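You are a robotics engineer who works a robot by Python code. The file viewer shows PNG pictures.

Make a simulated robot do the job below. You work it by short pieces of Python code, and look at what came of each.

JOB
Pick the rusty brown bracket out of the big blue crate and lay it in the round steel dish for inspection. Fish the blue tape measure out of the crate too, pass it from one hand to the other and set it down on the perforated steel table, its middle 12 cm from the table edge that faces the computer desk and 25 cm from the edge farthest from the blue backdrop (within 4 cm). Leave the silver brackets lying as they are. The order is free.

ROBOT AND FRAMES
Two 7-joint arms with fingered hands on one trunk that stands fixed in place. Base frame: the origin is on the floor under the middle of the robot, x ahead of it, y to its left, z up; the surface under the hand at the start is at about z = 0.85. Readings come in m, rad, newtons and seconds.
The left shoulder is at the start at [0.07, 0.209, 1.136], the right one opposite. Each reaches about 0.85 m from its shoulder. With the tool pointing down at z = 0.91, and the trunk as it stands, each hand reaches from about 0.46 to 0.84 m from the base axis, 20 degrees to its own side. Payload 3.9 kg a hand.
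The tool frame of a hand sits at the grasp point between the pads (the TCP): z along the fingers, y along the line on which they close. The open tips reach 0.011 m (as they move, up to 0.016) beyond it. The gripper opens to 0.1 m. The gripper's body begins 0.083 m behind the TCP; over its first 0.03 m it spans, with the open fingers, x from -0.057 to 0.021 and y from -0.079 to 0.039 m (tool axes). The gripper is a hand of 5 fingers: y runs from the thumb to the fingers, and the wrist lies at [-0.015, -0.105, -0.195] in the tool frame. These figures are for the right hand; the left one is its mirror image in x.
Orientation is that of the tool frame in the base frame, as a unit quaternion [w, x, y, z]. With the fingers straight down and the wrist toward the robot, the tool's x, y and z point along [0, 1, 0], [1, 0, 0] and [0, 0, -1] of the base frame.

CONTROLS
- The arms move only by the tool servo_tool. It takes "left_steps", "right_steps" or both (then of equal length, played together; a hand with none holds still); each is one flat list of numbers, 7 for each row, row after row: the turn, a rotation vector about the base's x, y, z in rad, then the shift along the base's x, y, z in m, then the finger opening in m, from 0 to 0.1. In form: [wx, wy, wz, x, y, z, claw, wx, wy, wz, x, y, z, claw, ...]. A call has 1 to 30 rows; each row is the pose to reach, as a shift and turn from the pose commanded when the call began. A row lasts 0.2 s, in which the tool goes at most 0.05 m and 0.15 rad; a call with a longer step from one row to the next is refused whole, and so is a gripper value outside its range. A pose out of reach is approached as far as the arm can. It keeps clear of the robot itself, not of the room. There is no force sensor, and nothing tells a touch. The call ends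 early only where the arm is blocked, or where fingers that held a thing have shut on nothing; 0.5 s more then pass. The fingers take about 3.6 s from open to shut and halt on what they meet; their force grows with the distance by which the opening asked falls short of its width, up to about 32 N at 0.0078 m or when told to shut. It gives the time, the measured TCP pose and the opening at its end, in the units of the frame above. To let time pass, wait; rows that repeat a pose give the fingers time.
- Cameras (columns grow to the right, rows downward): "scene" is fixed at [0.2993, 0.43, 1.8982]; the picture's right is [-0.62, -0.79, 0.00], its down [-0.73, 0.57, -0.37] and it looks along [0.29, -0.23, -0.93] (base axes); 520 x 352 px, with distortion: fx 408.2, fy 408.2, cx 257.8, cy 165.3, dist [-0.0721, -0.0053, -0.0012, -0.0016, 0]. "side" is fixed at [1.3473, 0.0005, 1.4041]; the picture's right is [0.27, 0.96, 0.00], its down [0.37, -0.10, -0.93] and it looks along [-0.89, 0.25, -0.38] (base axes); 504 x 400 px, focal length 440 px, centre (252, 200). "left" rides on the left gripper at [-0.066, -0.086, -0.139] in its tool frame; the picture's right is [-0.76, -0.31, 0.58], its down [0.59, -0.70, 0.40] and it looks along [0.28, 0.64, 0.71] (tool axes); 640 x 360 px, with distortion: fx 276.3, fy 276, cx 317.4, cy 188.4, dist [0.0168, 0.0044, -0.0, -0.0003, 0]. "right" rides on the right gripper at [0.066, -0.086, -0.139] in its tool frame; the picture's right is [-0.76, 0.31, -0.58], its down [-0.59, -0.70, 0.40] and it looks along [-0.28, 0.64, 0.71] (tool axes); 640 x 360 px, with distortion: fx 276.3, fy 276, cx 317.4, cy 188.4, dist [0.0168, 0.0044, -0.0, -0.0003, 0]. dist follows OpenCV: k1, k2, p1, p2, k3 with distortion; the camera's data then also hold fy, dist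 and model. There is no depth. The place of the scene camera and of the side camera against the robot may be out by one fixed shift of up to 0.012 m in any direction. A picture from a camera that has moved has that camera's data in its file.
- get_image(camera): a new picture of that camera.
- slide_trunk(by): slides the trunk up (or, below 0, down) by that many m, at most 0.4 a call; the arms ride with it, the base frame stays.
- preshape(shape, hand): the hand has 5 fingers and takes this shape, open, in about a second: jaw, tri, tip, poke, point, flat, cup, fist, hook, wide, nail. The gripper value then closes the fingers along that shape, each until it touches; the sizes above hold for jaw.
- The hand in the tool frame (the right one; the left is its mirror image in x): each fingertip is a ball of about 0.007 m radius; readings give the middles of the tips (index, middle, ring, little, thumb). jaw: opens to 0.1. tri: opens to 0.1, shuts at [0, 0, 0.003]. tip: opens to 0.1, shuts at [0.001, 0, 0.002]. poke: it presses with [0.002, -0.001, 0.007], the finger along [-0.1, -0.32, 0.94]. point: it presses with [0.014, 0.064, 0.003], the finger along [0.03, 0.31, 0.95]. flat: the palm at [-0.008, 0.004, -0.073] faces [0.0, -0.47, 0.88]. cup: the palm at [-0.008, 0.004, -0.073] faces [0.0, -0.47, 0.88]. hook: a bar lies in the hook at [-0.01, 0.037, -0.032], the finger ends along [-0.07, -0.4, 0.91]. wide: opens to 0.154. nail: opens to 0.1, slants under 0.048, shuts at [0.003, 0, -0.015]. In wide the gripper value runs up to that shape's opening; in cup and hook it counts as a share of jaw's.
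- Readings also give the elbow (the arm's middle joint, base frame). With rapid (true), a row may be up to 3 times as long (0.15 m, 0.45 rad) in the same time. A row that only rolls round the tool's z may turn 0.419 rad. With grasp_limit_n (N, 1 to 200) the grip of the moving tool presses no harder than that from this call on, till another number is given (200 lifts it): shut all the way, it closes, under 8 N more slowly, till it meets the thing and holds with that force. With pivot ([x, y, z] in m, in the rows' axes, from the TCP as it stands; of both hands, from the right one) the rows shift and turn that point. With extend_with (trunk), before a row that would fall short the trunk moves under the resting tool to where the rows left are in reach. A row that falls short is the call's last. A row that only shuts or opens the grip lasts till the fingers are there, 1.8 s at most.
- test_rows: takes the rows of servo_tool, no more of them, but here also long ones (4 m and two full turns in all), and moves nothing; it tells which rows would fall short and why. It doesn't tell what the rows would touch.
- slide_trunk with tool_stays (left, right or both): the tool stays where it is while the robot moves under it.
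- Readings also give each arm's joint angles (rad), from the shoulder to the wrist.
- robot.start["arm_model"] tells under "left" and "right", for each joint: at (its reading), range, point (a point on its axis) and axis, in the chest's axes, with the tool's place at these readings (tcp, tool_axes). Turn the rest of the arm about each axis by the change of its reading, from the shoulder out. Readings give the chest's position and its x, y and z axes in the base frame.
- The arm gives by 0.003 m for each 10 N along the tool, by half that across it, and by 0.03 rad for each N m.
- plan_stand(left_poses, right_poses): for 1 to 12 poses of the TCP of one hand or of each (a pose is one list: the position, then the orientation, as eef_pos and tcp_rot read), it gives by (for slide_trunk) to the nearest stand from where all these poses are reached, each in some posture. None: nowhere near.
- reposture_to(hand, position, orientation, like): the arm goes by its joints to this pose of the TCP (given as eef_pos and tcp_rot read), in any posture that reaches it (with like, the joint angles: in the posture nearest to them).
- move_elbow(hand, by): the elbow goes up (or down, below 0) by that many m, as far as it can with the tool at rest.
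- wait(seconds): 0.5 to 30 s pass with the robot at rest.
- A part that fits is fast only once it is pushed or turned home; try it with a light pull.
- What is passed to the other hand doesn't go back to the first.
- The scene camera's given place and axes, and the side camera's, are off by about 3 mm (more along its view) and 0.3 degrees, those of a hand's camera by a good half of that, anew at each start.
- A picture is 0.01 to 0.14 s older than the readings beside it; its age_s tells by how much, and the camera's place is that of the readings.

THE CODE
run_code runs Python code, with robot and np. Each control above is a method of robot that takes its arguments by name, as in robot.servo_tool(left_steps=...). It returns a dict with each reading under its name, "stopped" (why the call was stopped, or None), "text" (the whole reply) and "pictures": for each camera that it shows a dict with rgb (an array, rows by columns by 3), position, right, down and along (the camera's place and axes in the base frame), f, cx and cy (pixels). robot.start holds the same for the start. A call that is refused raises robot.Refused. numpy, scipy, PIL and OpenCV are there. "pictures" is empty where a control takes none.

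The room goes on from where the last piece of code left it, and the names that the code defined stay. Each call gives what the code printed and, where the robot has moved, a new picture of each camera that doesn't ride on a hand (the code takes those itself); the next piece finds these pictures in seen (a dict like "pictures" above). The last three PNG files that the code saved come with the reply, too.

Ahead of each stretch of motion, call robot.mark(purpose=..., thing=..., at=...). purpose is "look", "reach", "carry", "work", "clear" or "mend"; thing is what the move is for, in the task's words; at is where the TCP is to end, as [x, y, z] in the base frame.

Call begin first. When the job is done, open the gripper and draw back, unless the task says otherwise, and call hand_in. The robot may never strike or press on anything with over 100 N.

Request:
begin()

```text
The code runs in /workdir/runs/start0.
clock: 0.0
left_eef_pos: [0.3722, 0.4693, 1.1619]
left_tcp_rot: [0.0, 0.551, 0.834, 0.0]
left_opening: 0.1002
left_shape: jaw
left_fingertips: [[-0.0063, 0.0553, -0.0005], [0.0112, 0.0563, 0.0037], [0.0275, 0.0572, 0.0002], [0.044, 0.0545, -0.0208], [0.0, -0.0583, 0.0034]]
left_joint angles: [2.375, 1.798, 1.599, 2.047, -0.885, -2.332, 1.386]
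left_elbow: [0.0463, 0.4972, 1.1118]
right_eef_pos: [0.432, -0.0002, 1.2092]
right_tcp_rot: [0.0, 0.551, 0.835, 0.0]
right_opening: 0.1001
right_shape: jaw
right_fingertips: [[0.0066, 0.0545, -0.0004], [-0.0106, 0.0567, 0.0038], [-0.0283, 0.0574, 0.0001], [-0.0434, 0.0536, -0.0211], [0.0004, -0.0581, 0.0026]]
right_joint angles: [2.435, 0.665, 1.48, 1.908, 1.388, 1.607, -2.724]
right_elbow: [0.2325, -0.3635, 1.321]
trunk travel left (down, up): [-0.778, 0.062]
chest position: [-0.0002, 0.0002, 1.1369]
chest axes: [[1.0, 0.0, 0.0], [0.0, 1.0, 0.0], [0.0, 0.0, 1.0]]
at 0 s; pictures: scene, side
```

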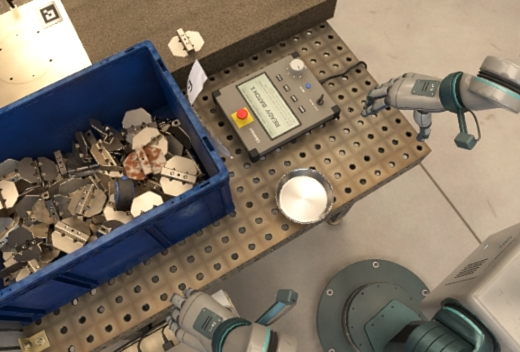

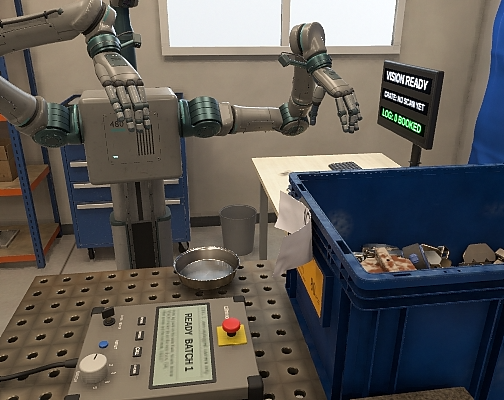

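```python
from PIL import Image
import cv2
print(robot.start.keys())
print(robot.start['text'])
print(robot.start['arm_model'])
P={}
for c in ['scene','side','left','right']:
    r=robot.get_image(camera=c)
    P[c]=r['pictures'][c]
    print(c,{k:v for k,v in P[c].items() if k!='rgb'})
def save(img,name,s=1,box=None):
    im=Image.fromarray(img)
    if box: im=im.crop(box)
    im=im.resize((int(im.width*s),int(im.height*s)),Image.BICUBIC)
    im.save(name)
save(P['scene']['rgb'],'a.png',3)
save(P['left']['rgb'],'l.png',2)
save(P['right']['rgb'],'r.png',2)
```

```text
dict_keys(['stopped', 'text', 'clock', 'left_eef_pos', 'left_tcp_rot', 'left_opening', 'left_shape', 'left_fingertips', 'left_joint angles', 'left_elbow', 'right_eef_pos', 'right_tcp_rot', 'right_opening', 'right_shape', 'right_fingertips', 'right_joint angles', 'right_elbow', 'trunk travel left (down, up)', 'chest position', 'chest axes', 'pictures', 'arm_model'])
clock: 0.0
left_eef_pos: [0.3722, 0.4693, 1.1619]
left_tcp_rot: [0.0, 0.551, 0.834, 0.0]
left_opening: 0.1002
left_shape: jaw
left_fingertips: [[-0.0063, 0.0553, -0.0005], [0.0112, 0.0563, 0.0037], [0.0275, 0.0572, 0.0002], [0.044, 0.0545, -0.0208], [0.0, -0.0583, 0.0034]]
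left_joint angles: [2.375, 1.798, 1.599, 2.047, -0.885, -2.332, 1.386]
left_elbow: [0.0463, 0.4972, 1.1118]
right_eef_pos: [0.432, -0.0002, 1.2092]
right_tcp_rot: [0.0, 0.551, 0.835, 0.0]
right_opening: 0.1001
right_shape: jaw
right_fingertips: [[0.0066, 0.0545, -0.0004], [-0.0106, 0.0567, 0.0038], [-0.0283, 0.0574, 0.0001], [-0.0434, 0.0536, -0.0211], [0.0004, -0.0581, 0.0026]]
right_joint angles: [2.435, 0.665, 1.48, 1.908, 1.388, 1.607, -2.724]
right_elbow: [0.2325, -0.3635, 1.321]
trunk travel left (down, up): [-0.778, 0.062]
chest position: [-0.0002, 0.0002, 1.1369]
chest axes: [[1.0, 0.0, 0.0], [0.0, 1.0, 0.0], [0.0, 0.0, 1.0]]
{'left': {'at': [2.37557, 1.79856, 1.59872, 2.0471, -0.88575, -2.33176, 1.38666], 'range': [[-1.15192, 2.96706], [-0.40143, 2.56563], [-2.56563, 2.56563], [0.03491, 2.51327], [-2.86234, 2.86234], [-2.86234, 2.86234], [-3.00197, 3.00197]], 'point': [[0.07, 0.1395, 0.0], [0.07, 0.2087, 0.0], [0.0565, 0.2929, -0.0141], [0.0443, 0.4961, -0.0255], [0.1196, 0.4984, 0.0572], [0.2694, 0.442, 0.2211], [0.2999, 0.455, 0.1772]], 'axis': [[0.0, -1.0, 0.0], [-0.7207, 0.0, 0.6932], [0.1565, -0.9742, 0.1627], [0.7393, 0.0063, -0.6734], [-0.6538, 0.2461, -0.7155], [-0.8402, -0.5303, -0.1136], [-0.5542, -0.2363, 0.7982]], 'slides': [False, False, False, False, False, False, False], 'tcp': [0.3722, 0.4695, 0.0262], 'tool_axes': [[-0.3919, 0.92, 0.0002], [0.92, 0.3919, 0.0008], [0.0006, 0.0005, -1.0]]}, 'right': {'at': [2.43526, 0.66549, 1.48091, 1.9073, 1.38771, 1.60692, -2.72516], 'range': [[-1.15192, 2.96706], [-0.40143, 2.56563], [-2.56563, 2.56563], [0.03491, 2.51327], [-2.86234, 2.86234], [-2.86234, 2.86234], [-3.00197, 3.00197]], 'point': [[0.07, -0.1395, 0.0], [0.07, -0.2088, 0.0], [0.1141, -0.2621, 0.0517], [0.231, -0.3634, 0.1846], [0.2792, -0.2713,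 0.2257], [0.3417, -0.0552, 0.269], [0.3721, -0.0422, 0.2251]], 'axis': [[0.0, -1.0, 0.0], [0.7607, 0.0, -0.6491], [0.5106, -0.6174, 0.5984], [-0.7217, 0.0706, 0.6886], [0.2727, 0.9434, 0.189], [-0.2916, 0.7367, -0.6101], [0.5533, 0.2365, -0.7987]], 'slides': [False, False, False, False, False, False, False], 'tcp': [0.4325, -0.0001, 0.074], 'tool_axes': [[-0.3928, 0.9196, 0.0003], [0.9196, 0.3928, -0.0001], [-0.0002, 0.0002, -1.0]]}}
scene {'position': array([0.2993, 0.43  , 1.8982]), 'right': array([-0.6164, -0.7874,  0.    ]), 'down': array([-0.7303,  0.5717, -0.374 ]), 'along': array([ 0.2945, -0.2306, -0.9274]), 'f': 408.2, 'cx': 257.8, 'cy': 165.3, 'fy': 408.2, 'dist': array([-0.0721, -0.0053, -0.0012, -0.0016,  0.    ]), 'model': 'radial', 'age_s': 0.032}
side {'position': array([1.3473e+00, 5.0000e-04, 1.4041e+00]), 'right': array([0.2701, 0.9628, 0.    ]), 'down': array([ 0.3657, -0.1026, -0.9251]), 'along': array([-0.8907,  0.2498, -0.3798]), 'f': 439.6, 'cx': 252.0, 'cy': 200.0, 'age_s': 0.04}
left {'position': array([0.3191, 0.3754, 1.301 ]), 'right': array([ 0.0146, -0.8164, -0.5774]), 'down': array([-0.8768,  0.2672, -0.3999]), 'along': array([ 0.4807,  0.512 , -0.7118]), 'f': 276.3, 'cx': 317.4, 'cy': 188.4, 'fy': 276.0, 'dist': array([ 0.0168,  0.0044, -0.    , -0.0003,  0.    ]), 'model': 'radial', 'age_s': 0.024}
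right {'position': array([0.3281, 0.0264, 1.3487]), 'right': array([ 0.5789, -0.5763,  0.5767]), 'down': array([-0.4164, -0.8171, -0.3986]), 'along': array([ 0.7011, -0.0094, -0.7131]), 'f': 276.3, 'cx': 317.4, 'cy': 188.4, 'fy': 276.0, 'dist': array([ 0.0168,  0.0044, -0.    , -0.0003,  0.    ]), 'model': 'radial', 'age_s': 0.035}
at 0 s; pictures: a.png, l.png, r.png
```

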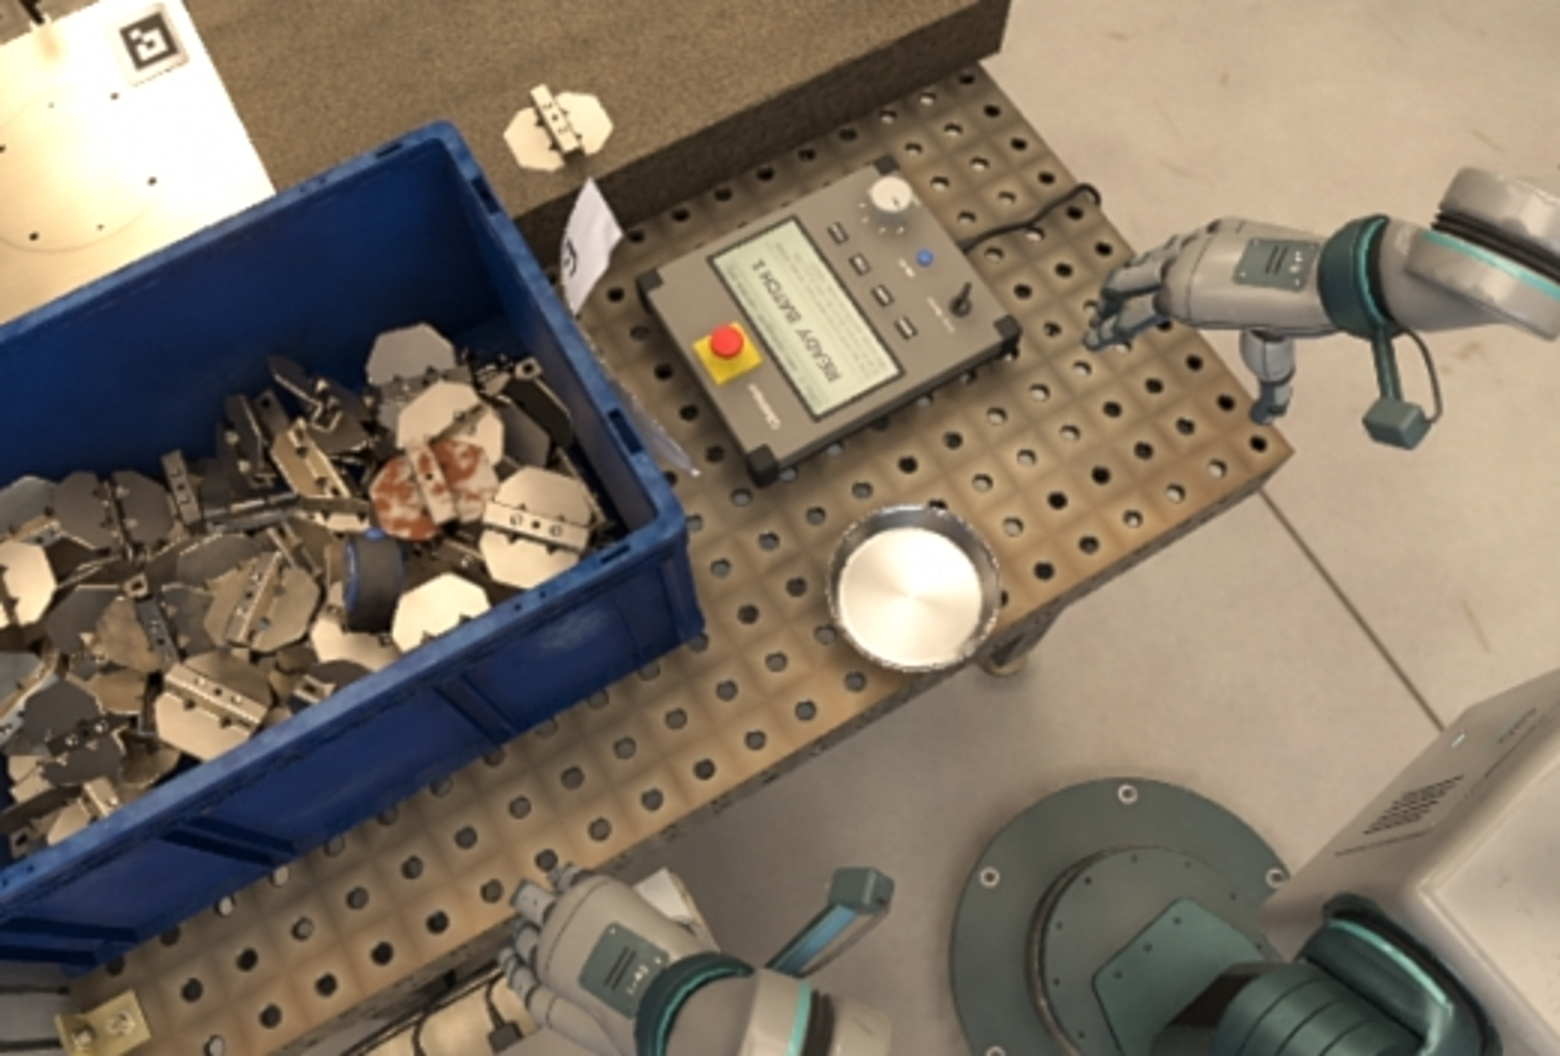

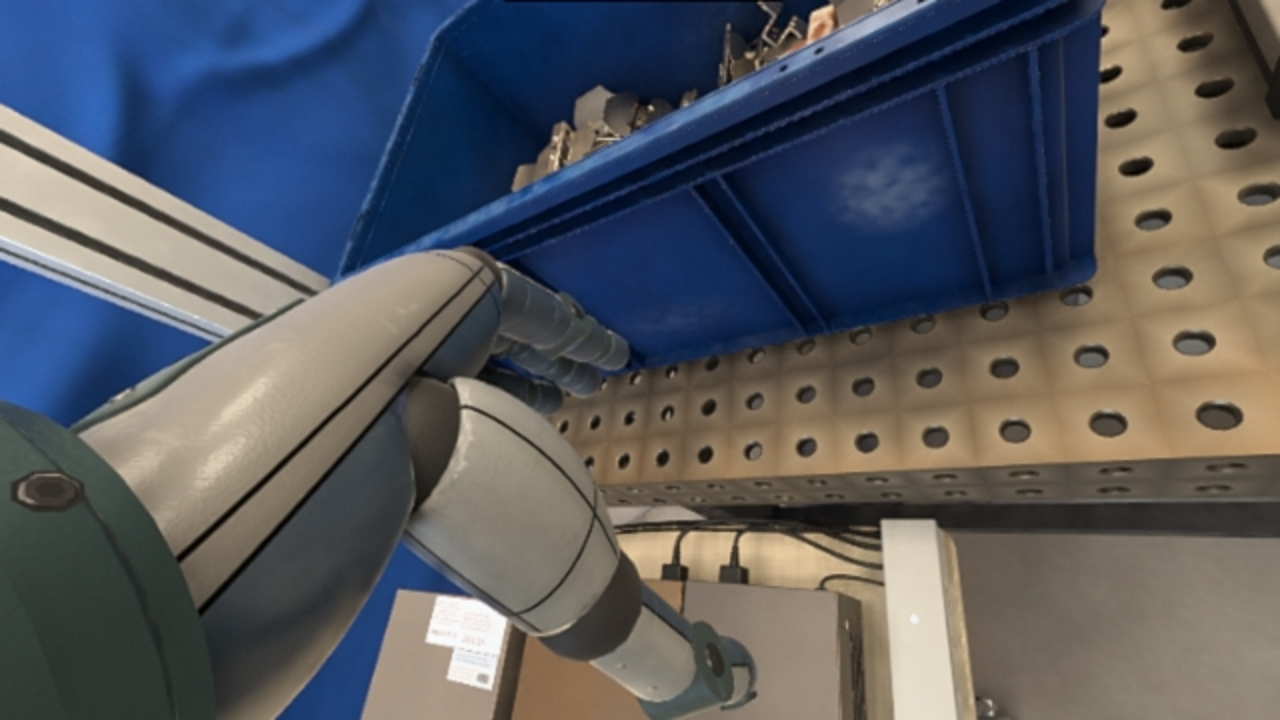

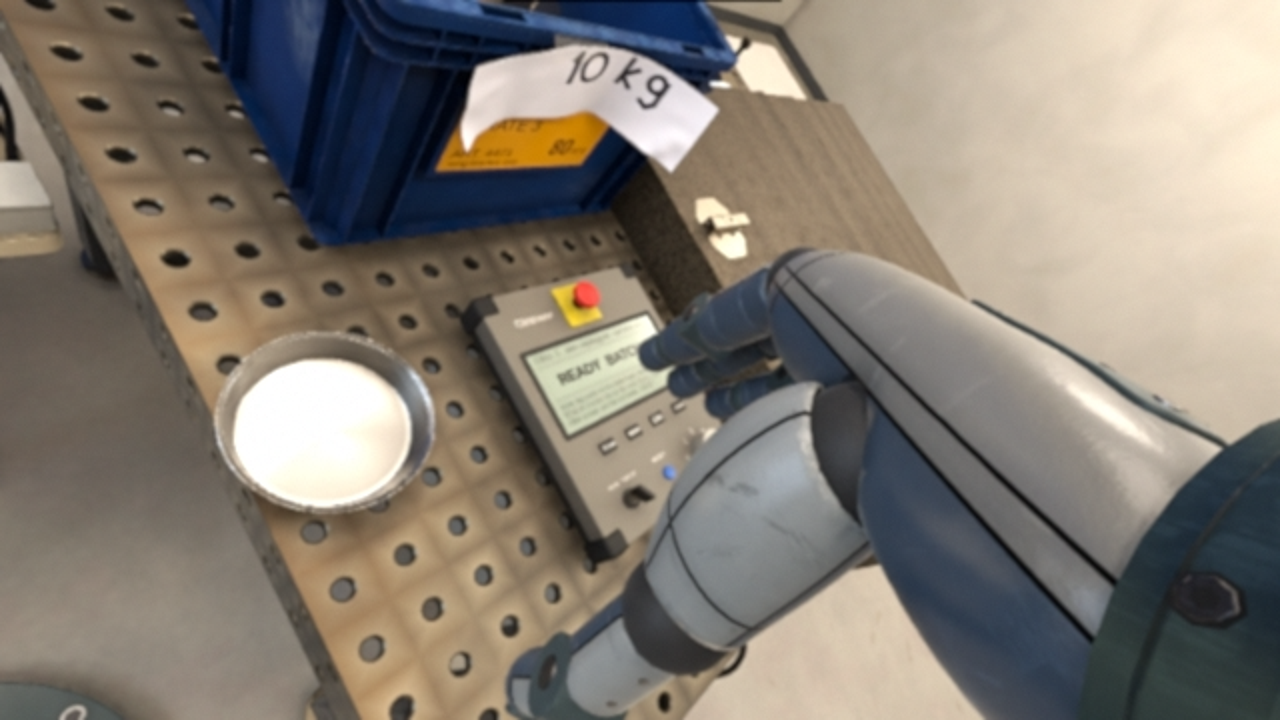

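```python
save(P['scene']['rgb'],'a.png',10,(90,110,220,235))
save(P['side']['rgb'],'b.png',3)
save(P['side']['rgb'],'c.png',8,(330,210,504,310))
def K(p): return np.array([[p['f'],0,p['cx']],[0,p.get('fy',p['f']),p['cy']],[0,0,1.]])
def D(p): return np.array(p.get('dist',np.zeros(5)),float)
def Rc(p): return np.array([p['right'],p['down'],p['along']],float)
def ray(p,u,v):
    x=cv2.undistortPoints(np.array([[[u,v]]],float),K(p),D(p))[0,0]
    d=Rc(p).T@np.array([x[0],x[1],1]); return np.array(p['position']),d/np.linalg.norm(d)
def onz(p,u,v,z):
    o,d=ray(p,u,v); return o+d*(z-o[2])/d[2]
def proj(p,X):
    X=np.atleast_2d(X).astype(float); Xc=(X-p['position'])@Rc(p).T
    return cv2.projectPoints(Xc,np.zeros(3),np.zeros(3),K(p),D(p))[0][:,0]
def tri(*obs):
    A=np.zeros((3,3));b=np.zeros(3)
    for p,u,v in obs:
        o,d=ray(p,u,v);M=np.eye(3)-np.outer(d,d);A+=M;b+=M@o
    X=np.linalg.solve(A,b)
    return X,[np.round(proj(p,X)[0]-[u,v],1) for p,u,v in obs]
np.set_printoptions(precision=4,suppress=True)
```

```text
at 0 s; pictures: a.png, b.png, c.png
```

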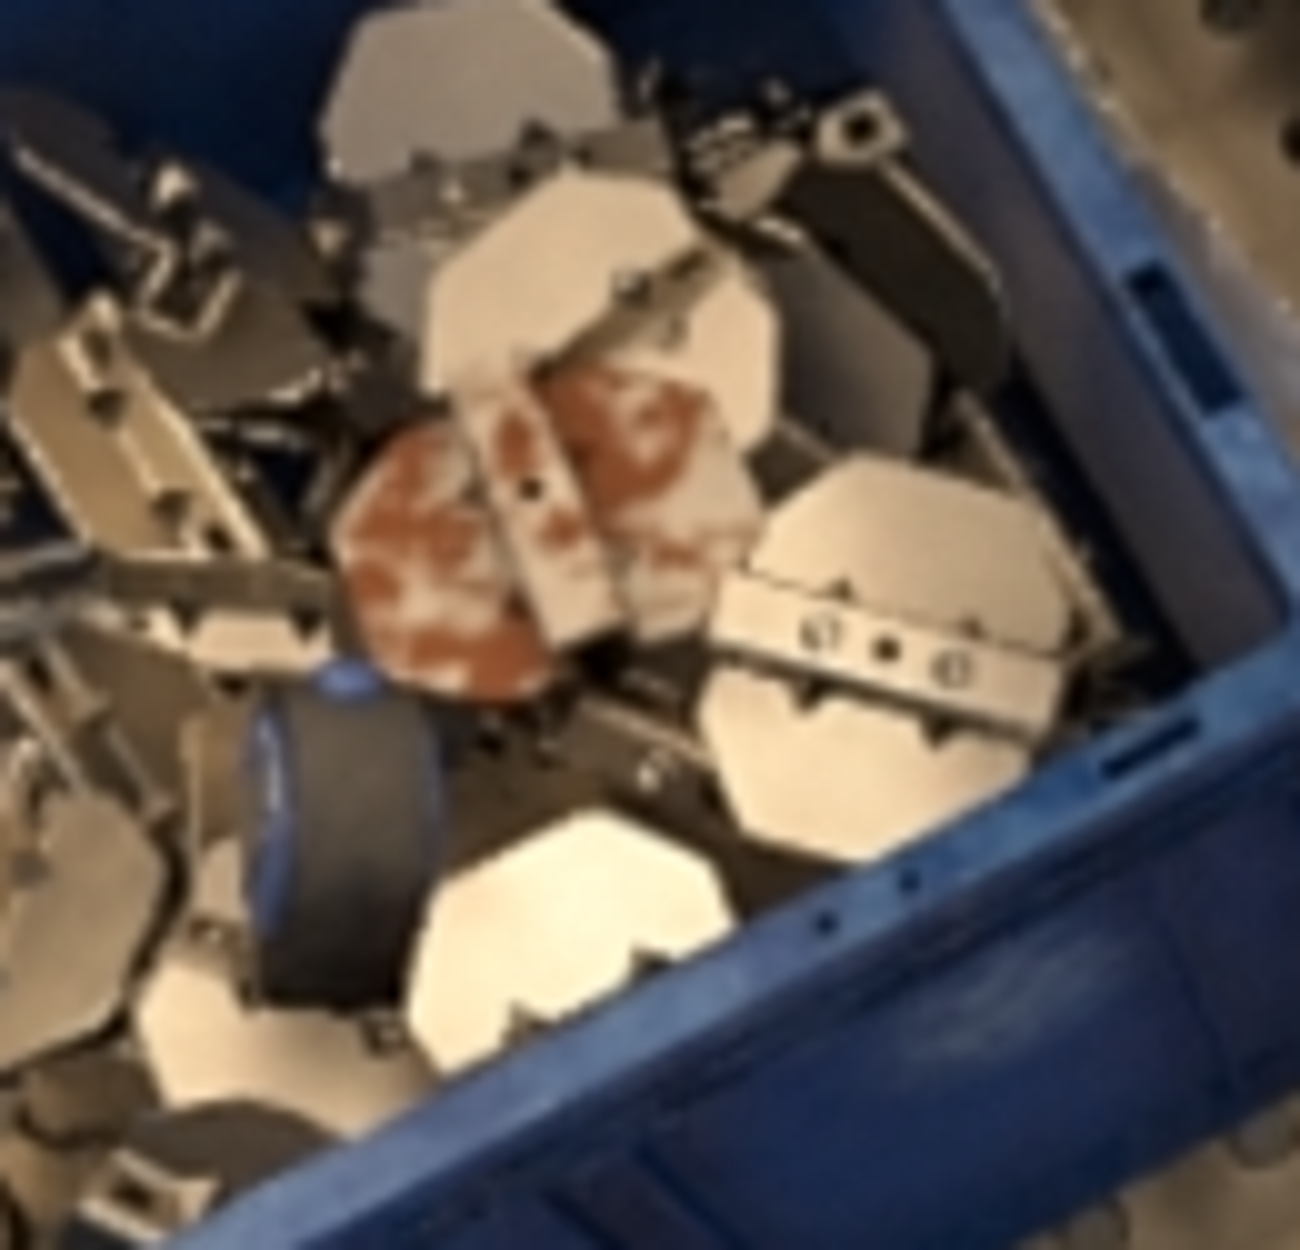

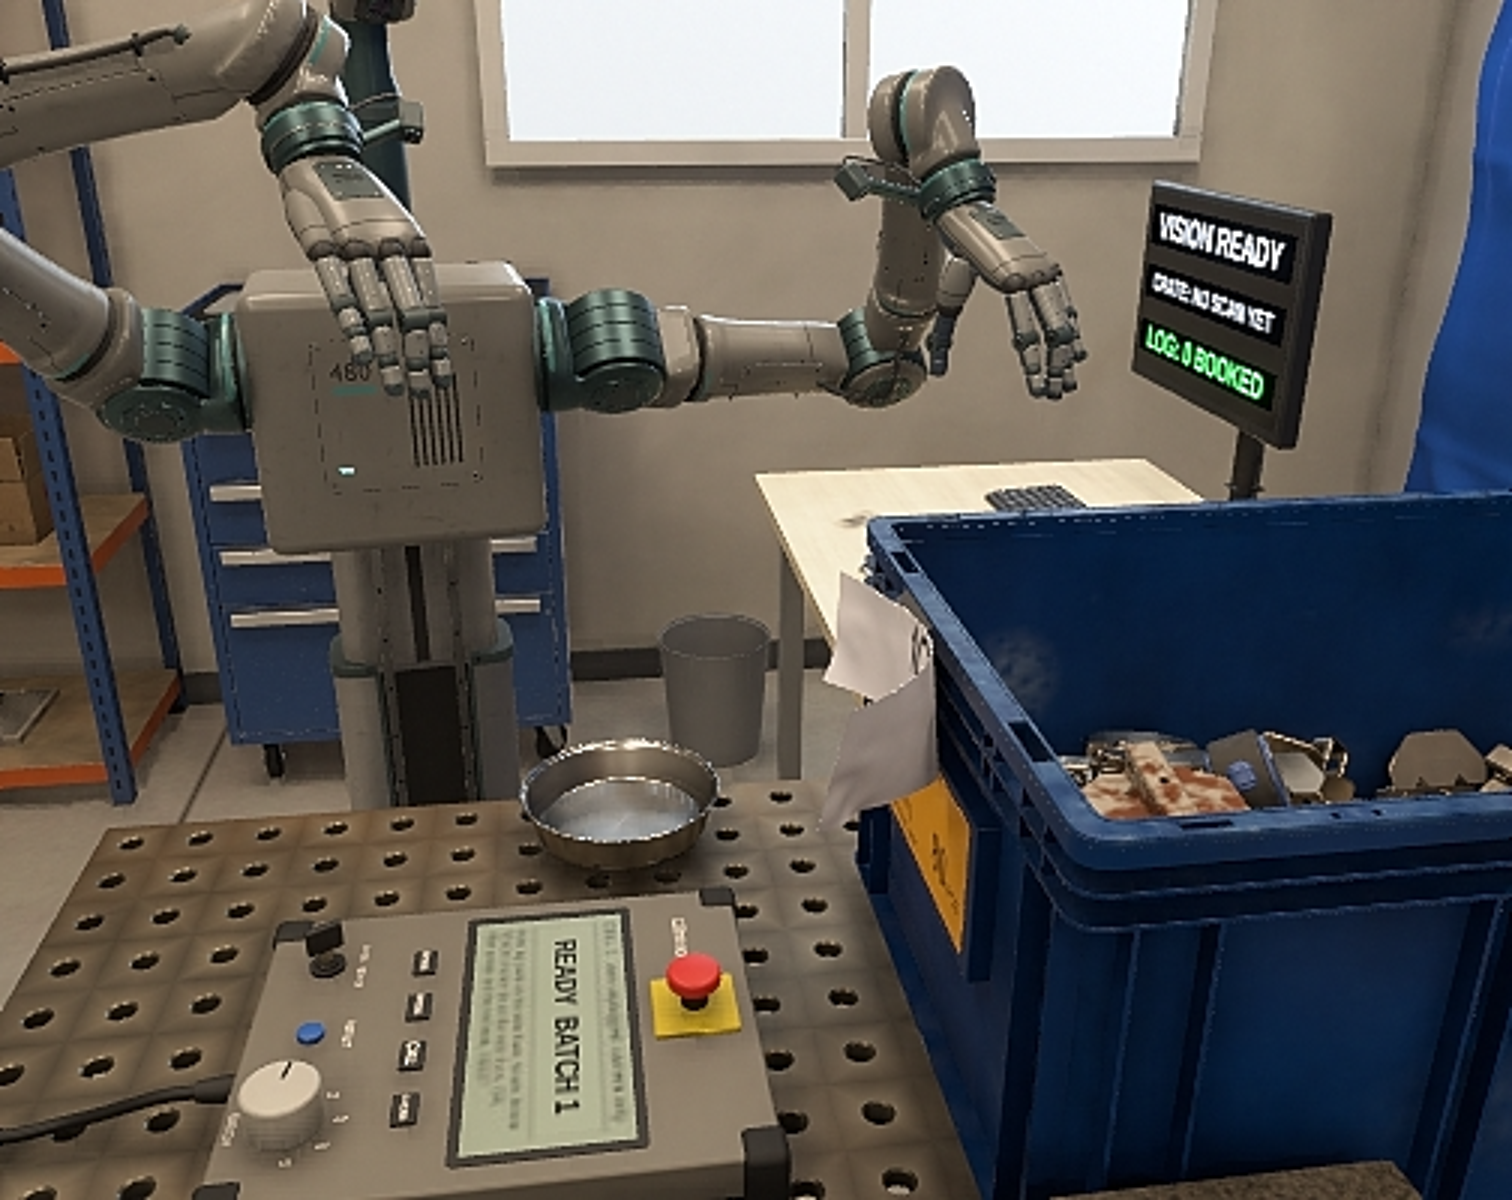

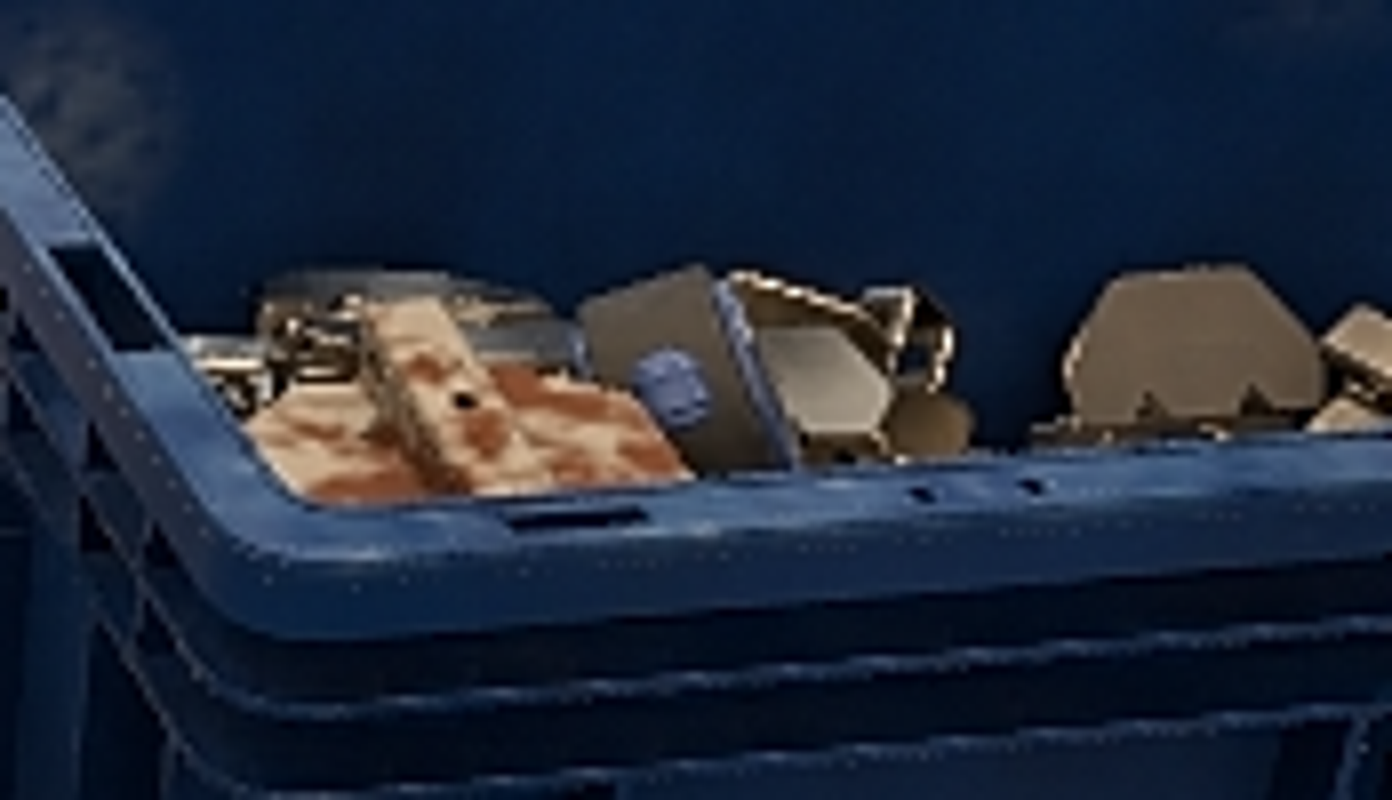

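```python
S,Sd,L0,R0=P['scene'],P['side'],P['left'],P['right']
def s10(x,y): return (S,90+x/10-.5,110+y/10-.5)
def s3(x,y): return (S,x/3-.5,y/3-.5)
def d8(x,y): return (Sd,330+x/8-.5,210+y/8-.5)
def d3(x,y): return (Sd,x/3-.5,y/3-.5)
def r2(x,y): return (R0,x/2-.5,y/2-.5)
def l2(x,y): return (L0,x/2-.5,y/2-.5)
print('hole',tri(s10(530,488),d8(463,401)))
print('ridge near end L',tri(s10(555,645),d8(432,298)))
print('ridge near end R',tri(s10(618,620),d8(368,306)))
print('button',tri(s10(350,678),d8(672,385)))
print('estop',tri(s3(727,340),d3(694,970),r2(587,293)))
print('blue btn',tri(s3(925,257),d3(310,1031),r2(669,472)))
print('table corner',tri(s3(1294,452),d3(105,829)))
print('crate near-right',tri(s3(683,530),d3(872,520)))
print('crate far-right',tri(s3(448,120),d3(1085,845)))
print('dish bottom',tri(s3(912,594),r2(322,432)))
print('dish rim',tri(s3(914,588),r2(324,422),d3(620,790)))
for n,o in [('c',s3(1294,452)),('e1',s3(980,62)),('e2',s3(280,1045)),('e3',s3(700,812)),('c',d3(105,829)),('e',d3(0,1005)),('e',d3(800,778)),('r',r2(10,0)),('r',r2(355,719)),('l',l2(1279,453)),('l',l2(600,485))]:
    print(n,onz(*o,0.85))
```

```text
hole (array([0.7617, 0.4129, 1.0136]), [array([ 0.4, -0.1]), array([ 0.5, -0. ])])
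ridge near end L (array([0.7225, 0.429 , 1.0165]), [array([ 0.6, -0.1]), array([ 0.7, -0.1])])
ridge near end R (array([0.7196, 0.4142, 1.015 ]), [array([ 0.5, -0.1]), array([ 0.6, -0.1])])
button (array([0.7525, 0.4729, 1.0032]), [array([ 0.1, -0. ]), array([ 0.1, -0. ])])
estop (array([0.7534, 0.1283, 0.9304]), [array([ 0.3, -0.2]), array([-1. ,  0.6]), array([-0.6, -1. ])])
blue btn (array([ 0.7195, -0.0805,  0.9089]), [array([ 0.1, -0.1]), array([-0.5,  0. ]), array([-0.4, -0.4])])
table corner (array([ 0.3638, -0.2485,  0.8516]), [array([ 0.3, -0.3]), array([0.5, 0.2])])
crate near-right (array([0.5656, 0.2997, 1.1206]), [array([ 0.4, -0.1]), array([0.3, 0. ])])
crate far-right (array([0.9587, 0.242 , 1.1211]), [array([-0., -0.]), array([-0.1,  0. ])])
dish bottom (array([0.4803, 0.1333, 0.8601]), [array([0.1, 0.3]), array([ 0.6, -0.2])])
dish rim (array([0.4774, 0.1353, 0.889 ]), [array([0.8, 0.2]), array([ 0.3, -1.5]), array([-0.2,  0.4])])
c [ 0.364  -0.2483  0.85  ]
e1 [ 0.8973 -0.323   0.85  ]
e2 [0.5033 0.7729 0.85  ]
e3 [0.4463 0.3947 0.85  ]
c [ 0.3598 -0.2504  0.85  ]
e [ 0.5666 -0.2792  0.85  ]
e [0.4307 0.2944 0.85  ]
r [0.4875 0.561  0.85  ]
r [ 0.3907 -0.0613  0.85  ]
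l [0.4403 0.2556 0.85  ]
l [0.5048 0.7452 0.85  ]
at 0 s; pictures: none, as the robot has not moved
```

```python
from scipy.spatial.transform import Rotation as Rot, Slerp
from scipy.optimize import least_squares
AM=robot.start['arm_model']
def q2R(q): return Rot.from_quat([q[1],q[2],q[3],q[0]]).as_matrix()
def R2q(R):
    q=Rot.from_matrix(R).as_quat(); return [float(q[3]),float(q[0]),float(q[1]),float(q[2])]
def fk(h,q,chest):
    m=AM[h]; R=np.eye(3); t=np.zeros(3); pts=[]
    for i in range(7):
        p=np.array(m['point'][i]); a=np.array(m['axis'][i]); a/=np.linalg.norm(a)
        pts.append(R@p+t+chest)
        Ri=Rot.from_rotvec(a*(q[i]-m['at'][i])).as_matrix()
        t=R@(p-Ri@p)+t; R=R@Ri
    return R@np.array(m['tcp'])+t+chest, R@np.array(m['tool_axes']).T, np.array(pts)
print(fk('left',robot.start['left_joint angles'],np.array(robot.start['chest position'])))
print(q2R(robot.start['left_tcp_rot']))
def ori(yaw,roll=0,pitch=0):
    # yaw: heading of tool y; roll about tool y; pitch about tool x (+ = fingers forward/up)
    a=np.radians(yaw); y=np.array([np.cos(a),np.sin(a),0]); z=np.array([0,0,-1.]); x=np.cross(y,z)
    return np.c_[x,y,z]@Rot.from_euler('x',-pitch,degrees=True).as_matrix()@Rot.from_euler('y',roll,degrees=True).as_matrix()
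print(ori(78,-17))
for th in [0,10,14,17,20]:
    print(th,robot.plan_stand(left_poses=[[0.758,0.414,1.008]+R2q(ori(78,-th))])['text'])
# outline of bracket
for n,xy,z in [('far L',(455,400),1.012),('far R',(520,365),1.012),('nearL',(555,645),1.016),('nearR',(618,620),1.016),
  ('w',(335,530),1.0),('w',(400,430),1.0),('w',(380,670),1.0),('w',(500,705),1.0),('w',(575,360),1.0),('w',(700,385),1.0),('w',(760,520),1.0),('w',(700,625),1.0)]:
    print(n,onz(*s10(*xy),z))
save(S['rgb'],'a.png',16,(160,20,215,65))
save(R0['rgb'],'b.png',16,(335,90,390,140))
save(L0['rgb'],'c.png',6,(240,0,460,110))
```

```text
(array([0.372 , 0.4695, 1.1631]), array([[-0.3907,  0.9205, -0.0002],
       [ 0.9205,  0.3907,  0.001 ],
       [ 0.0009,  0.0003, -1.    ]]), array([[0.0698, 0.1397, 1.1369],
       [0.0698, 0.2089, 1.1369],
       [0.0563, 0.2931, 1.1228],
       [0.0442, 0.4963, 1.1115],
       [0.1195, 0.4986, 1.1942],
       [0.2693, 0.4421, 1.358 ],
       [0.2998, 0.455 , 1.3141]]))
[[-0.3923  0.9198  0.    ]
 [ 0.9198  0.3923  0.    ]
 [ 0.      0.     -1.    ]]
[[-0.9354  0.2079  0.286 ]
 [ 0.1988  0.9781 -0.0608]
 [-0.2924  0.     -0.9563]]
0 by: None
10 by: None
14 by: None
17 by: None
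20 by: None
far L [0.7937 0.4158 1.012 ]
far R [0.7918 0.3985 1.012 ]
nearL [0.7236 0.4302 1.016 ]
nearR [0.7198 0.4152 1.016 ]
w [0.7891 0.4564 1.    ]
w [0.8019 0.4303 1.    ]
w [0.7516 0.4665 1.    ]
w [0.7265 0.4486 1.    ]
w [0.7913 0.3867 1.    ]
w [0.7668 0.3663 1.    ]
w [0.728  0.3742 1.    ]
w [0.7143 0.4002 1.    ]
at 0 s; pictures: scene, side, a.png, b.png, c.png
```

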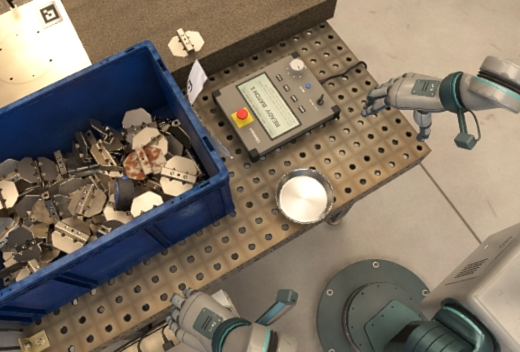

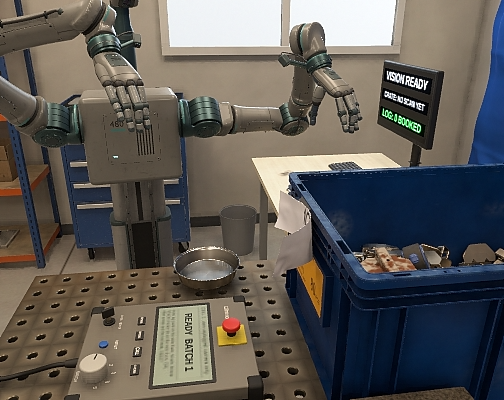

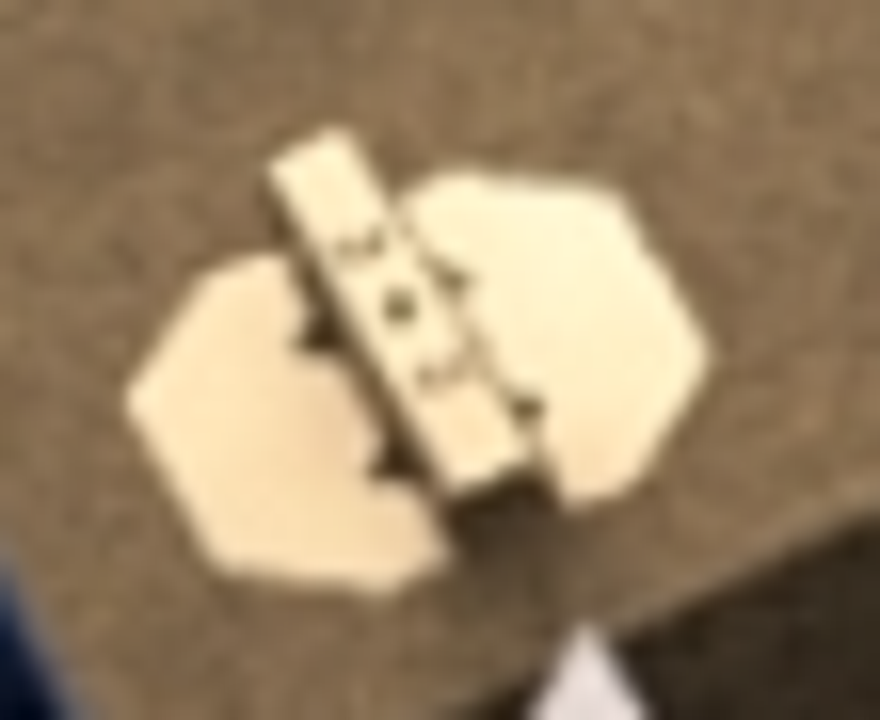

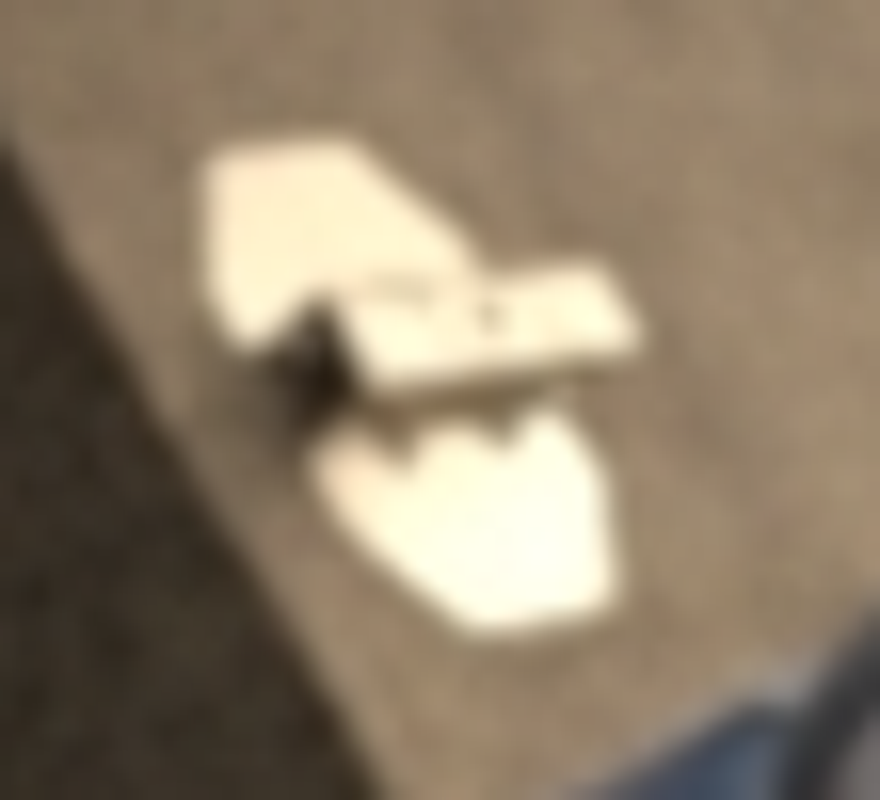

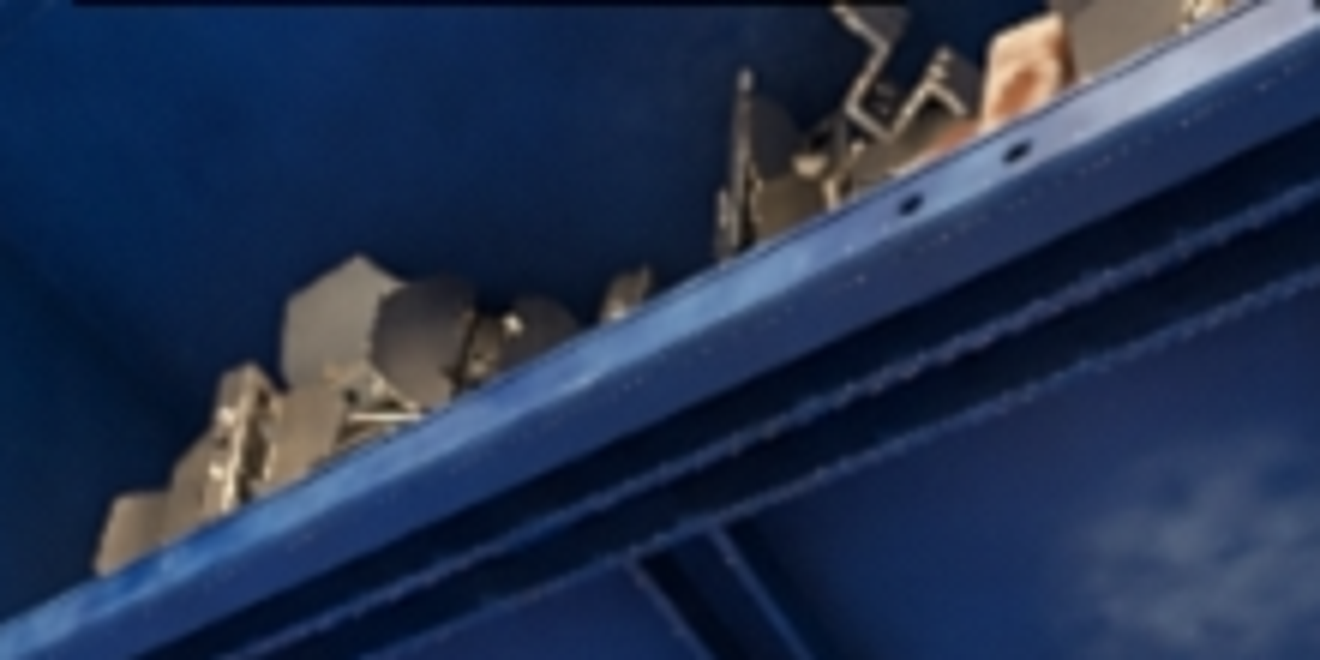

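```python
def ik(h,p,R,chest,q0,w=1e-3):
    rg=np.array(AM[h]['range']); q0=np.clip(q0,rg[:,0]+1e-3,rg[:,1]-1e-3)
    def f(q):
        pp,RR,_=fk(h,q,chest)
        return np.r_[pp-p,0.2*Rot.from_matrix(RR@R.T).as_rotvec(),w*(q-q0)]
    s=least_squares(f,q0,bounds=(rg[:,0],rg[:,1]))
    return s.x,np.linalg.norm(s.fun[:6])
st=robot.start
cmd={h:[np.array(st[h+'_eef_pos']),q2R(st[h+'_tcp_rot']),0.1] for h in ['left','right']}
def row(h,p,R,o): return list(Rot.from_matrix(R@cmd[h][1].T).as_rotvec())+list(np.array(p)-cmd[h][0])+[o]
ch=np.array(st['chest position'])
for yaw,th in [(78,17),(78,20),(78,25),(78,30),(78,35),(-12,0),(20,0),(33,0)]:
    R=ori(yaw,-th);p=np.array([0.758,0.414,1.008])
    q,e=ik('left',p,R,ch+[0,0,.06],np.array(st['left_joint angles']))
    pts=fk('left',q,ch+[0,0,.06])[2]
    print(yaw,th,q,round(e,4),pts[3],pts[5],np.linalg.norm(pts[5]-pts[1]))
    print('  ',robot.plan_stand(left_poses=[list(p)+R2q(R)])['text'])
    print('  ',robot.test_rows(left_steps=[float(v) for v in row('left',p,R,0.05)])['text'])
```

```text
78 17 [ 1.6677  0.557   1.2781  0.6989 -1.5891 -1.4308  2.1469] 0.0 [0.329  0.3371 1.2135] [0.6663 0.3259 1.1901] 0.6078758193477017
   by: None
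   every row is in reach
left fingertips at the last pose, as now bent (base frame): [[0.775, 0.467, 1.01], [0.761, 0.472, 1.001], [0.744, 0.477, 1.0], [0.723, 0.477, 1.016], [0.747, 0.357, 1.006]]
78 20 [ 1.6689  0.6177  1.2944  0.7988 -1.6468 -1.4019  2.2113] 0.0 [0.3208 0.3525 1.2135] [0.657  0.3279 1.1861] 0.5992835046307068
   by: None
   every row is in reach
left fingertips at the last pose, as now bent (base frame): [[0.775, 0.467, 1.011], [0.761, 0.472, 1.001], [0.744, 0.476, 0.999], [0.723, 0.477, 1.014], [0.747, 0.357, 1.006]]
78 25 [ 1.6616  0.7015  1.3188  0.9317 -1.7426 -1.3488  2.3058] 0.0 [0.3081 0.3729 1.2112] [0.6422 0.3311 1.1784] 0.5855654811050682
   by: 0.0
   every row is in reach
left fingertips at the last pose, as now bent (base frame): [[0.775, 0.467, 1.011], [0.762, 0.472, 1.0], [0.745, 0.476, 0.997], [0.722, 0.477, 1.009], [0.747, 0.357, 1.006]]
78 30 [ 1.6454  0.7713  1.3421  1.038  -1.8414 -1.2926  2.3935] 0.0 [0.2964 0.389  1.2071] [0.628  0.3341 1.1694] 0.5727468406236215
   by: 0.0
   every row is in reach
left fingertips at the last pose, as now bent (base frame): [[0.774, 0.467, 1.011], [0.762, 0.472, 1.0], [0.746, 0.476, 0.995], [0.723, 0.477, 1.005], [0.747, 0.357, 1.006]]
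78 35 [ 1.6215  0.8309  1.3656  1.1255 -1.9451 -1.2354  2.4802] 0.0 [0.2855 0.4021 1.2018] [0.6147 0.3369 1.1591] 0.5609925319364125
   by: 0.0
   every row is in reach
left fingertips at the last pose, as now bent (base frame): [[0.774, 0.467, 1.012], [0.763, 0.471, 0.999], [0.748, 0.476, 0.992], [0.723, 0.477, 1.001], [0.748, 0.357, 1.006]]
-12 0 [ 1.5719  0.4938  1.6289  0.1955 -0.9569 -1.1837 -0.2794] 0.0057 [0.3375 0.3194 1.199 ] [0.6508 0.4469 1.2014] 0.6279124978196179
   by: None
   left hand would fall short: row 1 (row 1: the arm is stretched; short by 0.014 m and 0.017 rad; no clear posture reaches the last pose from here; it does with the tool turned by [0.279, -0.436, 0.0] rad about the base axes; with extend_with the robot looks for a place from which the rows are in reach)
left fingertips at the last pose, as now bent (base frame): [[0.811, 0.397, 1.008], [0.816, 0.413, 1.004], [0.821, 0.43, 1.009], [0.82, 0.445, 1.03], [0.701, 0.426, 1.005]]
20 0 [ 1.6331  0.6457  1.4235  0.6398 -1.4037 -1.1037  0.721 ] 0.0 [0.3174 0.3589 1.208 ] [0.654  0.3921 1.203 ] 0.6122390975696633
   by: None
   every row is in reach
left fingertips at the last pose, as now bent (base frame): [[0.812, 0.427, 1.008], [0.808, 0.444, 1.004], [0.803, 0.46, 1.009], [0.794, 0.473, 1.03], [0.703, 0.394, 1.005]]
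33 0 [ 1.6537  0.5962  1.3576  0.6271 -1.4801 -1.1872  1.0485] 0.0 [0.3242 0.3467 1.2118] [0.6615 0.3693 1.203 ] 0.6131121933737441
   by: None
   every row is in reach
left fingertips at the last pose, as now bent (base frame): [[0.807, 0.439, 1.008], [0.8, 0.454, 1.004], [0.791, 0.469, 1.009], [0.78, 0.48, 1.03], [0.709, 0.383, 1.005]]
at 0 s; pictures: scene, side
```

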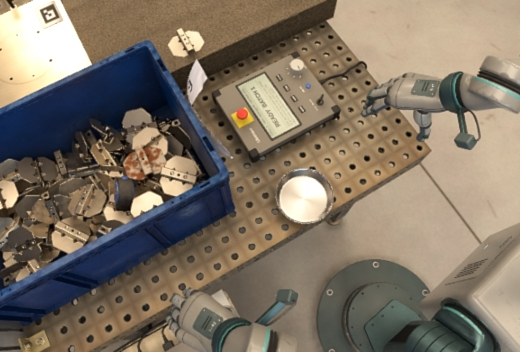

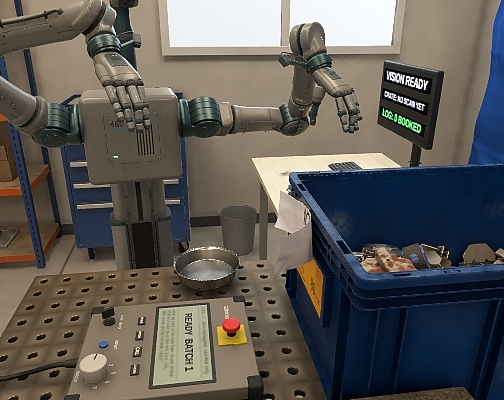

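```python
from scipy.interpolate import PchipInterpolator, CubicSpline
def show(r,hs=('left','right')):
    print('t',r['clock'],'stopped',r['stopped'],'chest',r['chest position'])
    for h in hs:
        print(h,r[h+'_eef_pos'],r[h+'_tcp_rot'],'open',r[h+'_opening'],'elbow',r[h+'_elbow'],'q',r[h+'_joint angles'])
        print('  tips',r[h+'_fingertips'])
        print('  err',np.array(r[h+'_eef_pos'])-cmd[h][0],Rot.from_matrix(q2R(r[h+'_tcp_rot'])@cmd[h][1].T).as_rotvec())
robot.mark(purpose='reach',thing='rusty brown bracket',at=[0.758,0.414,1.01])
r=robot.slide_trunk(by=0.06)
dz=r['chest position'][2]-st['chest position'][2]
for h in cmd: cmd[h][0]=cmd[h][0]+[0,0,dz]
r=robot.preshape(shape='tip',hand='left'); last=r
show(r)
def pic(c): return robot.get_image(camera=c)['pictures'][c]
save(pic('left')['rgb'],'l.png',2)
save(pic('side')['rgb'],'b.png',6,(250,0,400,140))
```

```text
t 2.2 stopped None chest [-0.0014, 0.0001, 1.1959]
left [0.3719, 0.4698, 1.2224] [0.0, 0.551, 0.834, 0.001] open 0.1002 elbow [0.0421, 0.4967, 1.1729] q [2.379, 1.798, 1.595, 2.047, -0.887, -2.334, 1.388]
  tips [[-0.0005, 0.0551, -0.0003], [0.0088, -0.0104, -0.0297], [0.0236, -0.0142, -0.0359], [0.0348, -0.0141, -0.0418], [0.0, -0.0583, 0.0034]]
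  err [-0.0003  0.0005  0.0014] [ 0.0017 -0.0011  0.    ]
right [0.4317, -0.0, 1.2694] [0.0, 0.551, 0.835, 0.0] open 0.1001 elbow [0.2307, -0.3628, 1.3831] q [2.436, 0.665, 1.48, 1.908, 1.389, 1.606, -2.724]
  tips [[0.0066, 0.0545, -0.0004], [-0.0106, 0.0567, 0.0038], [-0.0283, 0.0574, 0.0001], [-0.0434, 0.0536, -0.0211], [0.0004, -0.0581, 0.0026]]
  err [-0.0003  0.0002  0.0011] [0. 0. 0.]
at 2 s; pictures: scene, side, l.png, b.png
```

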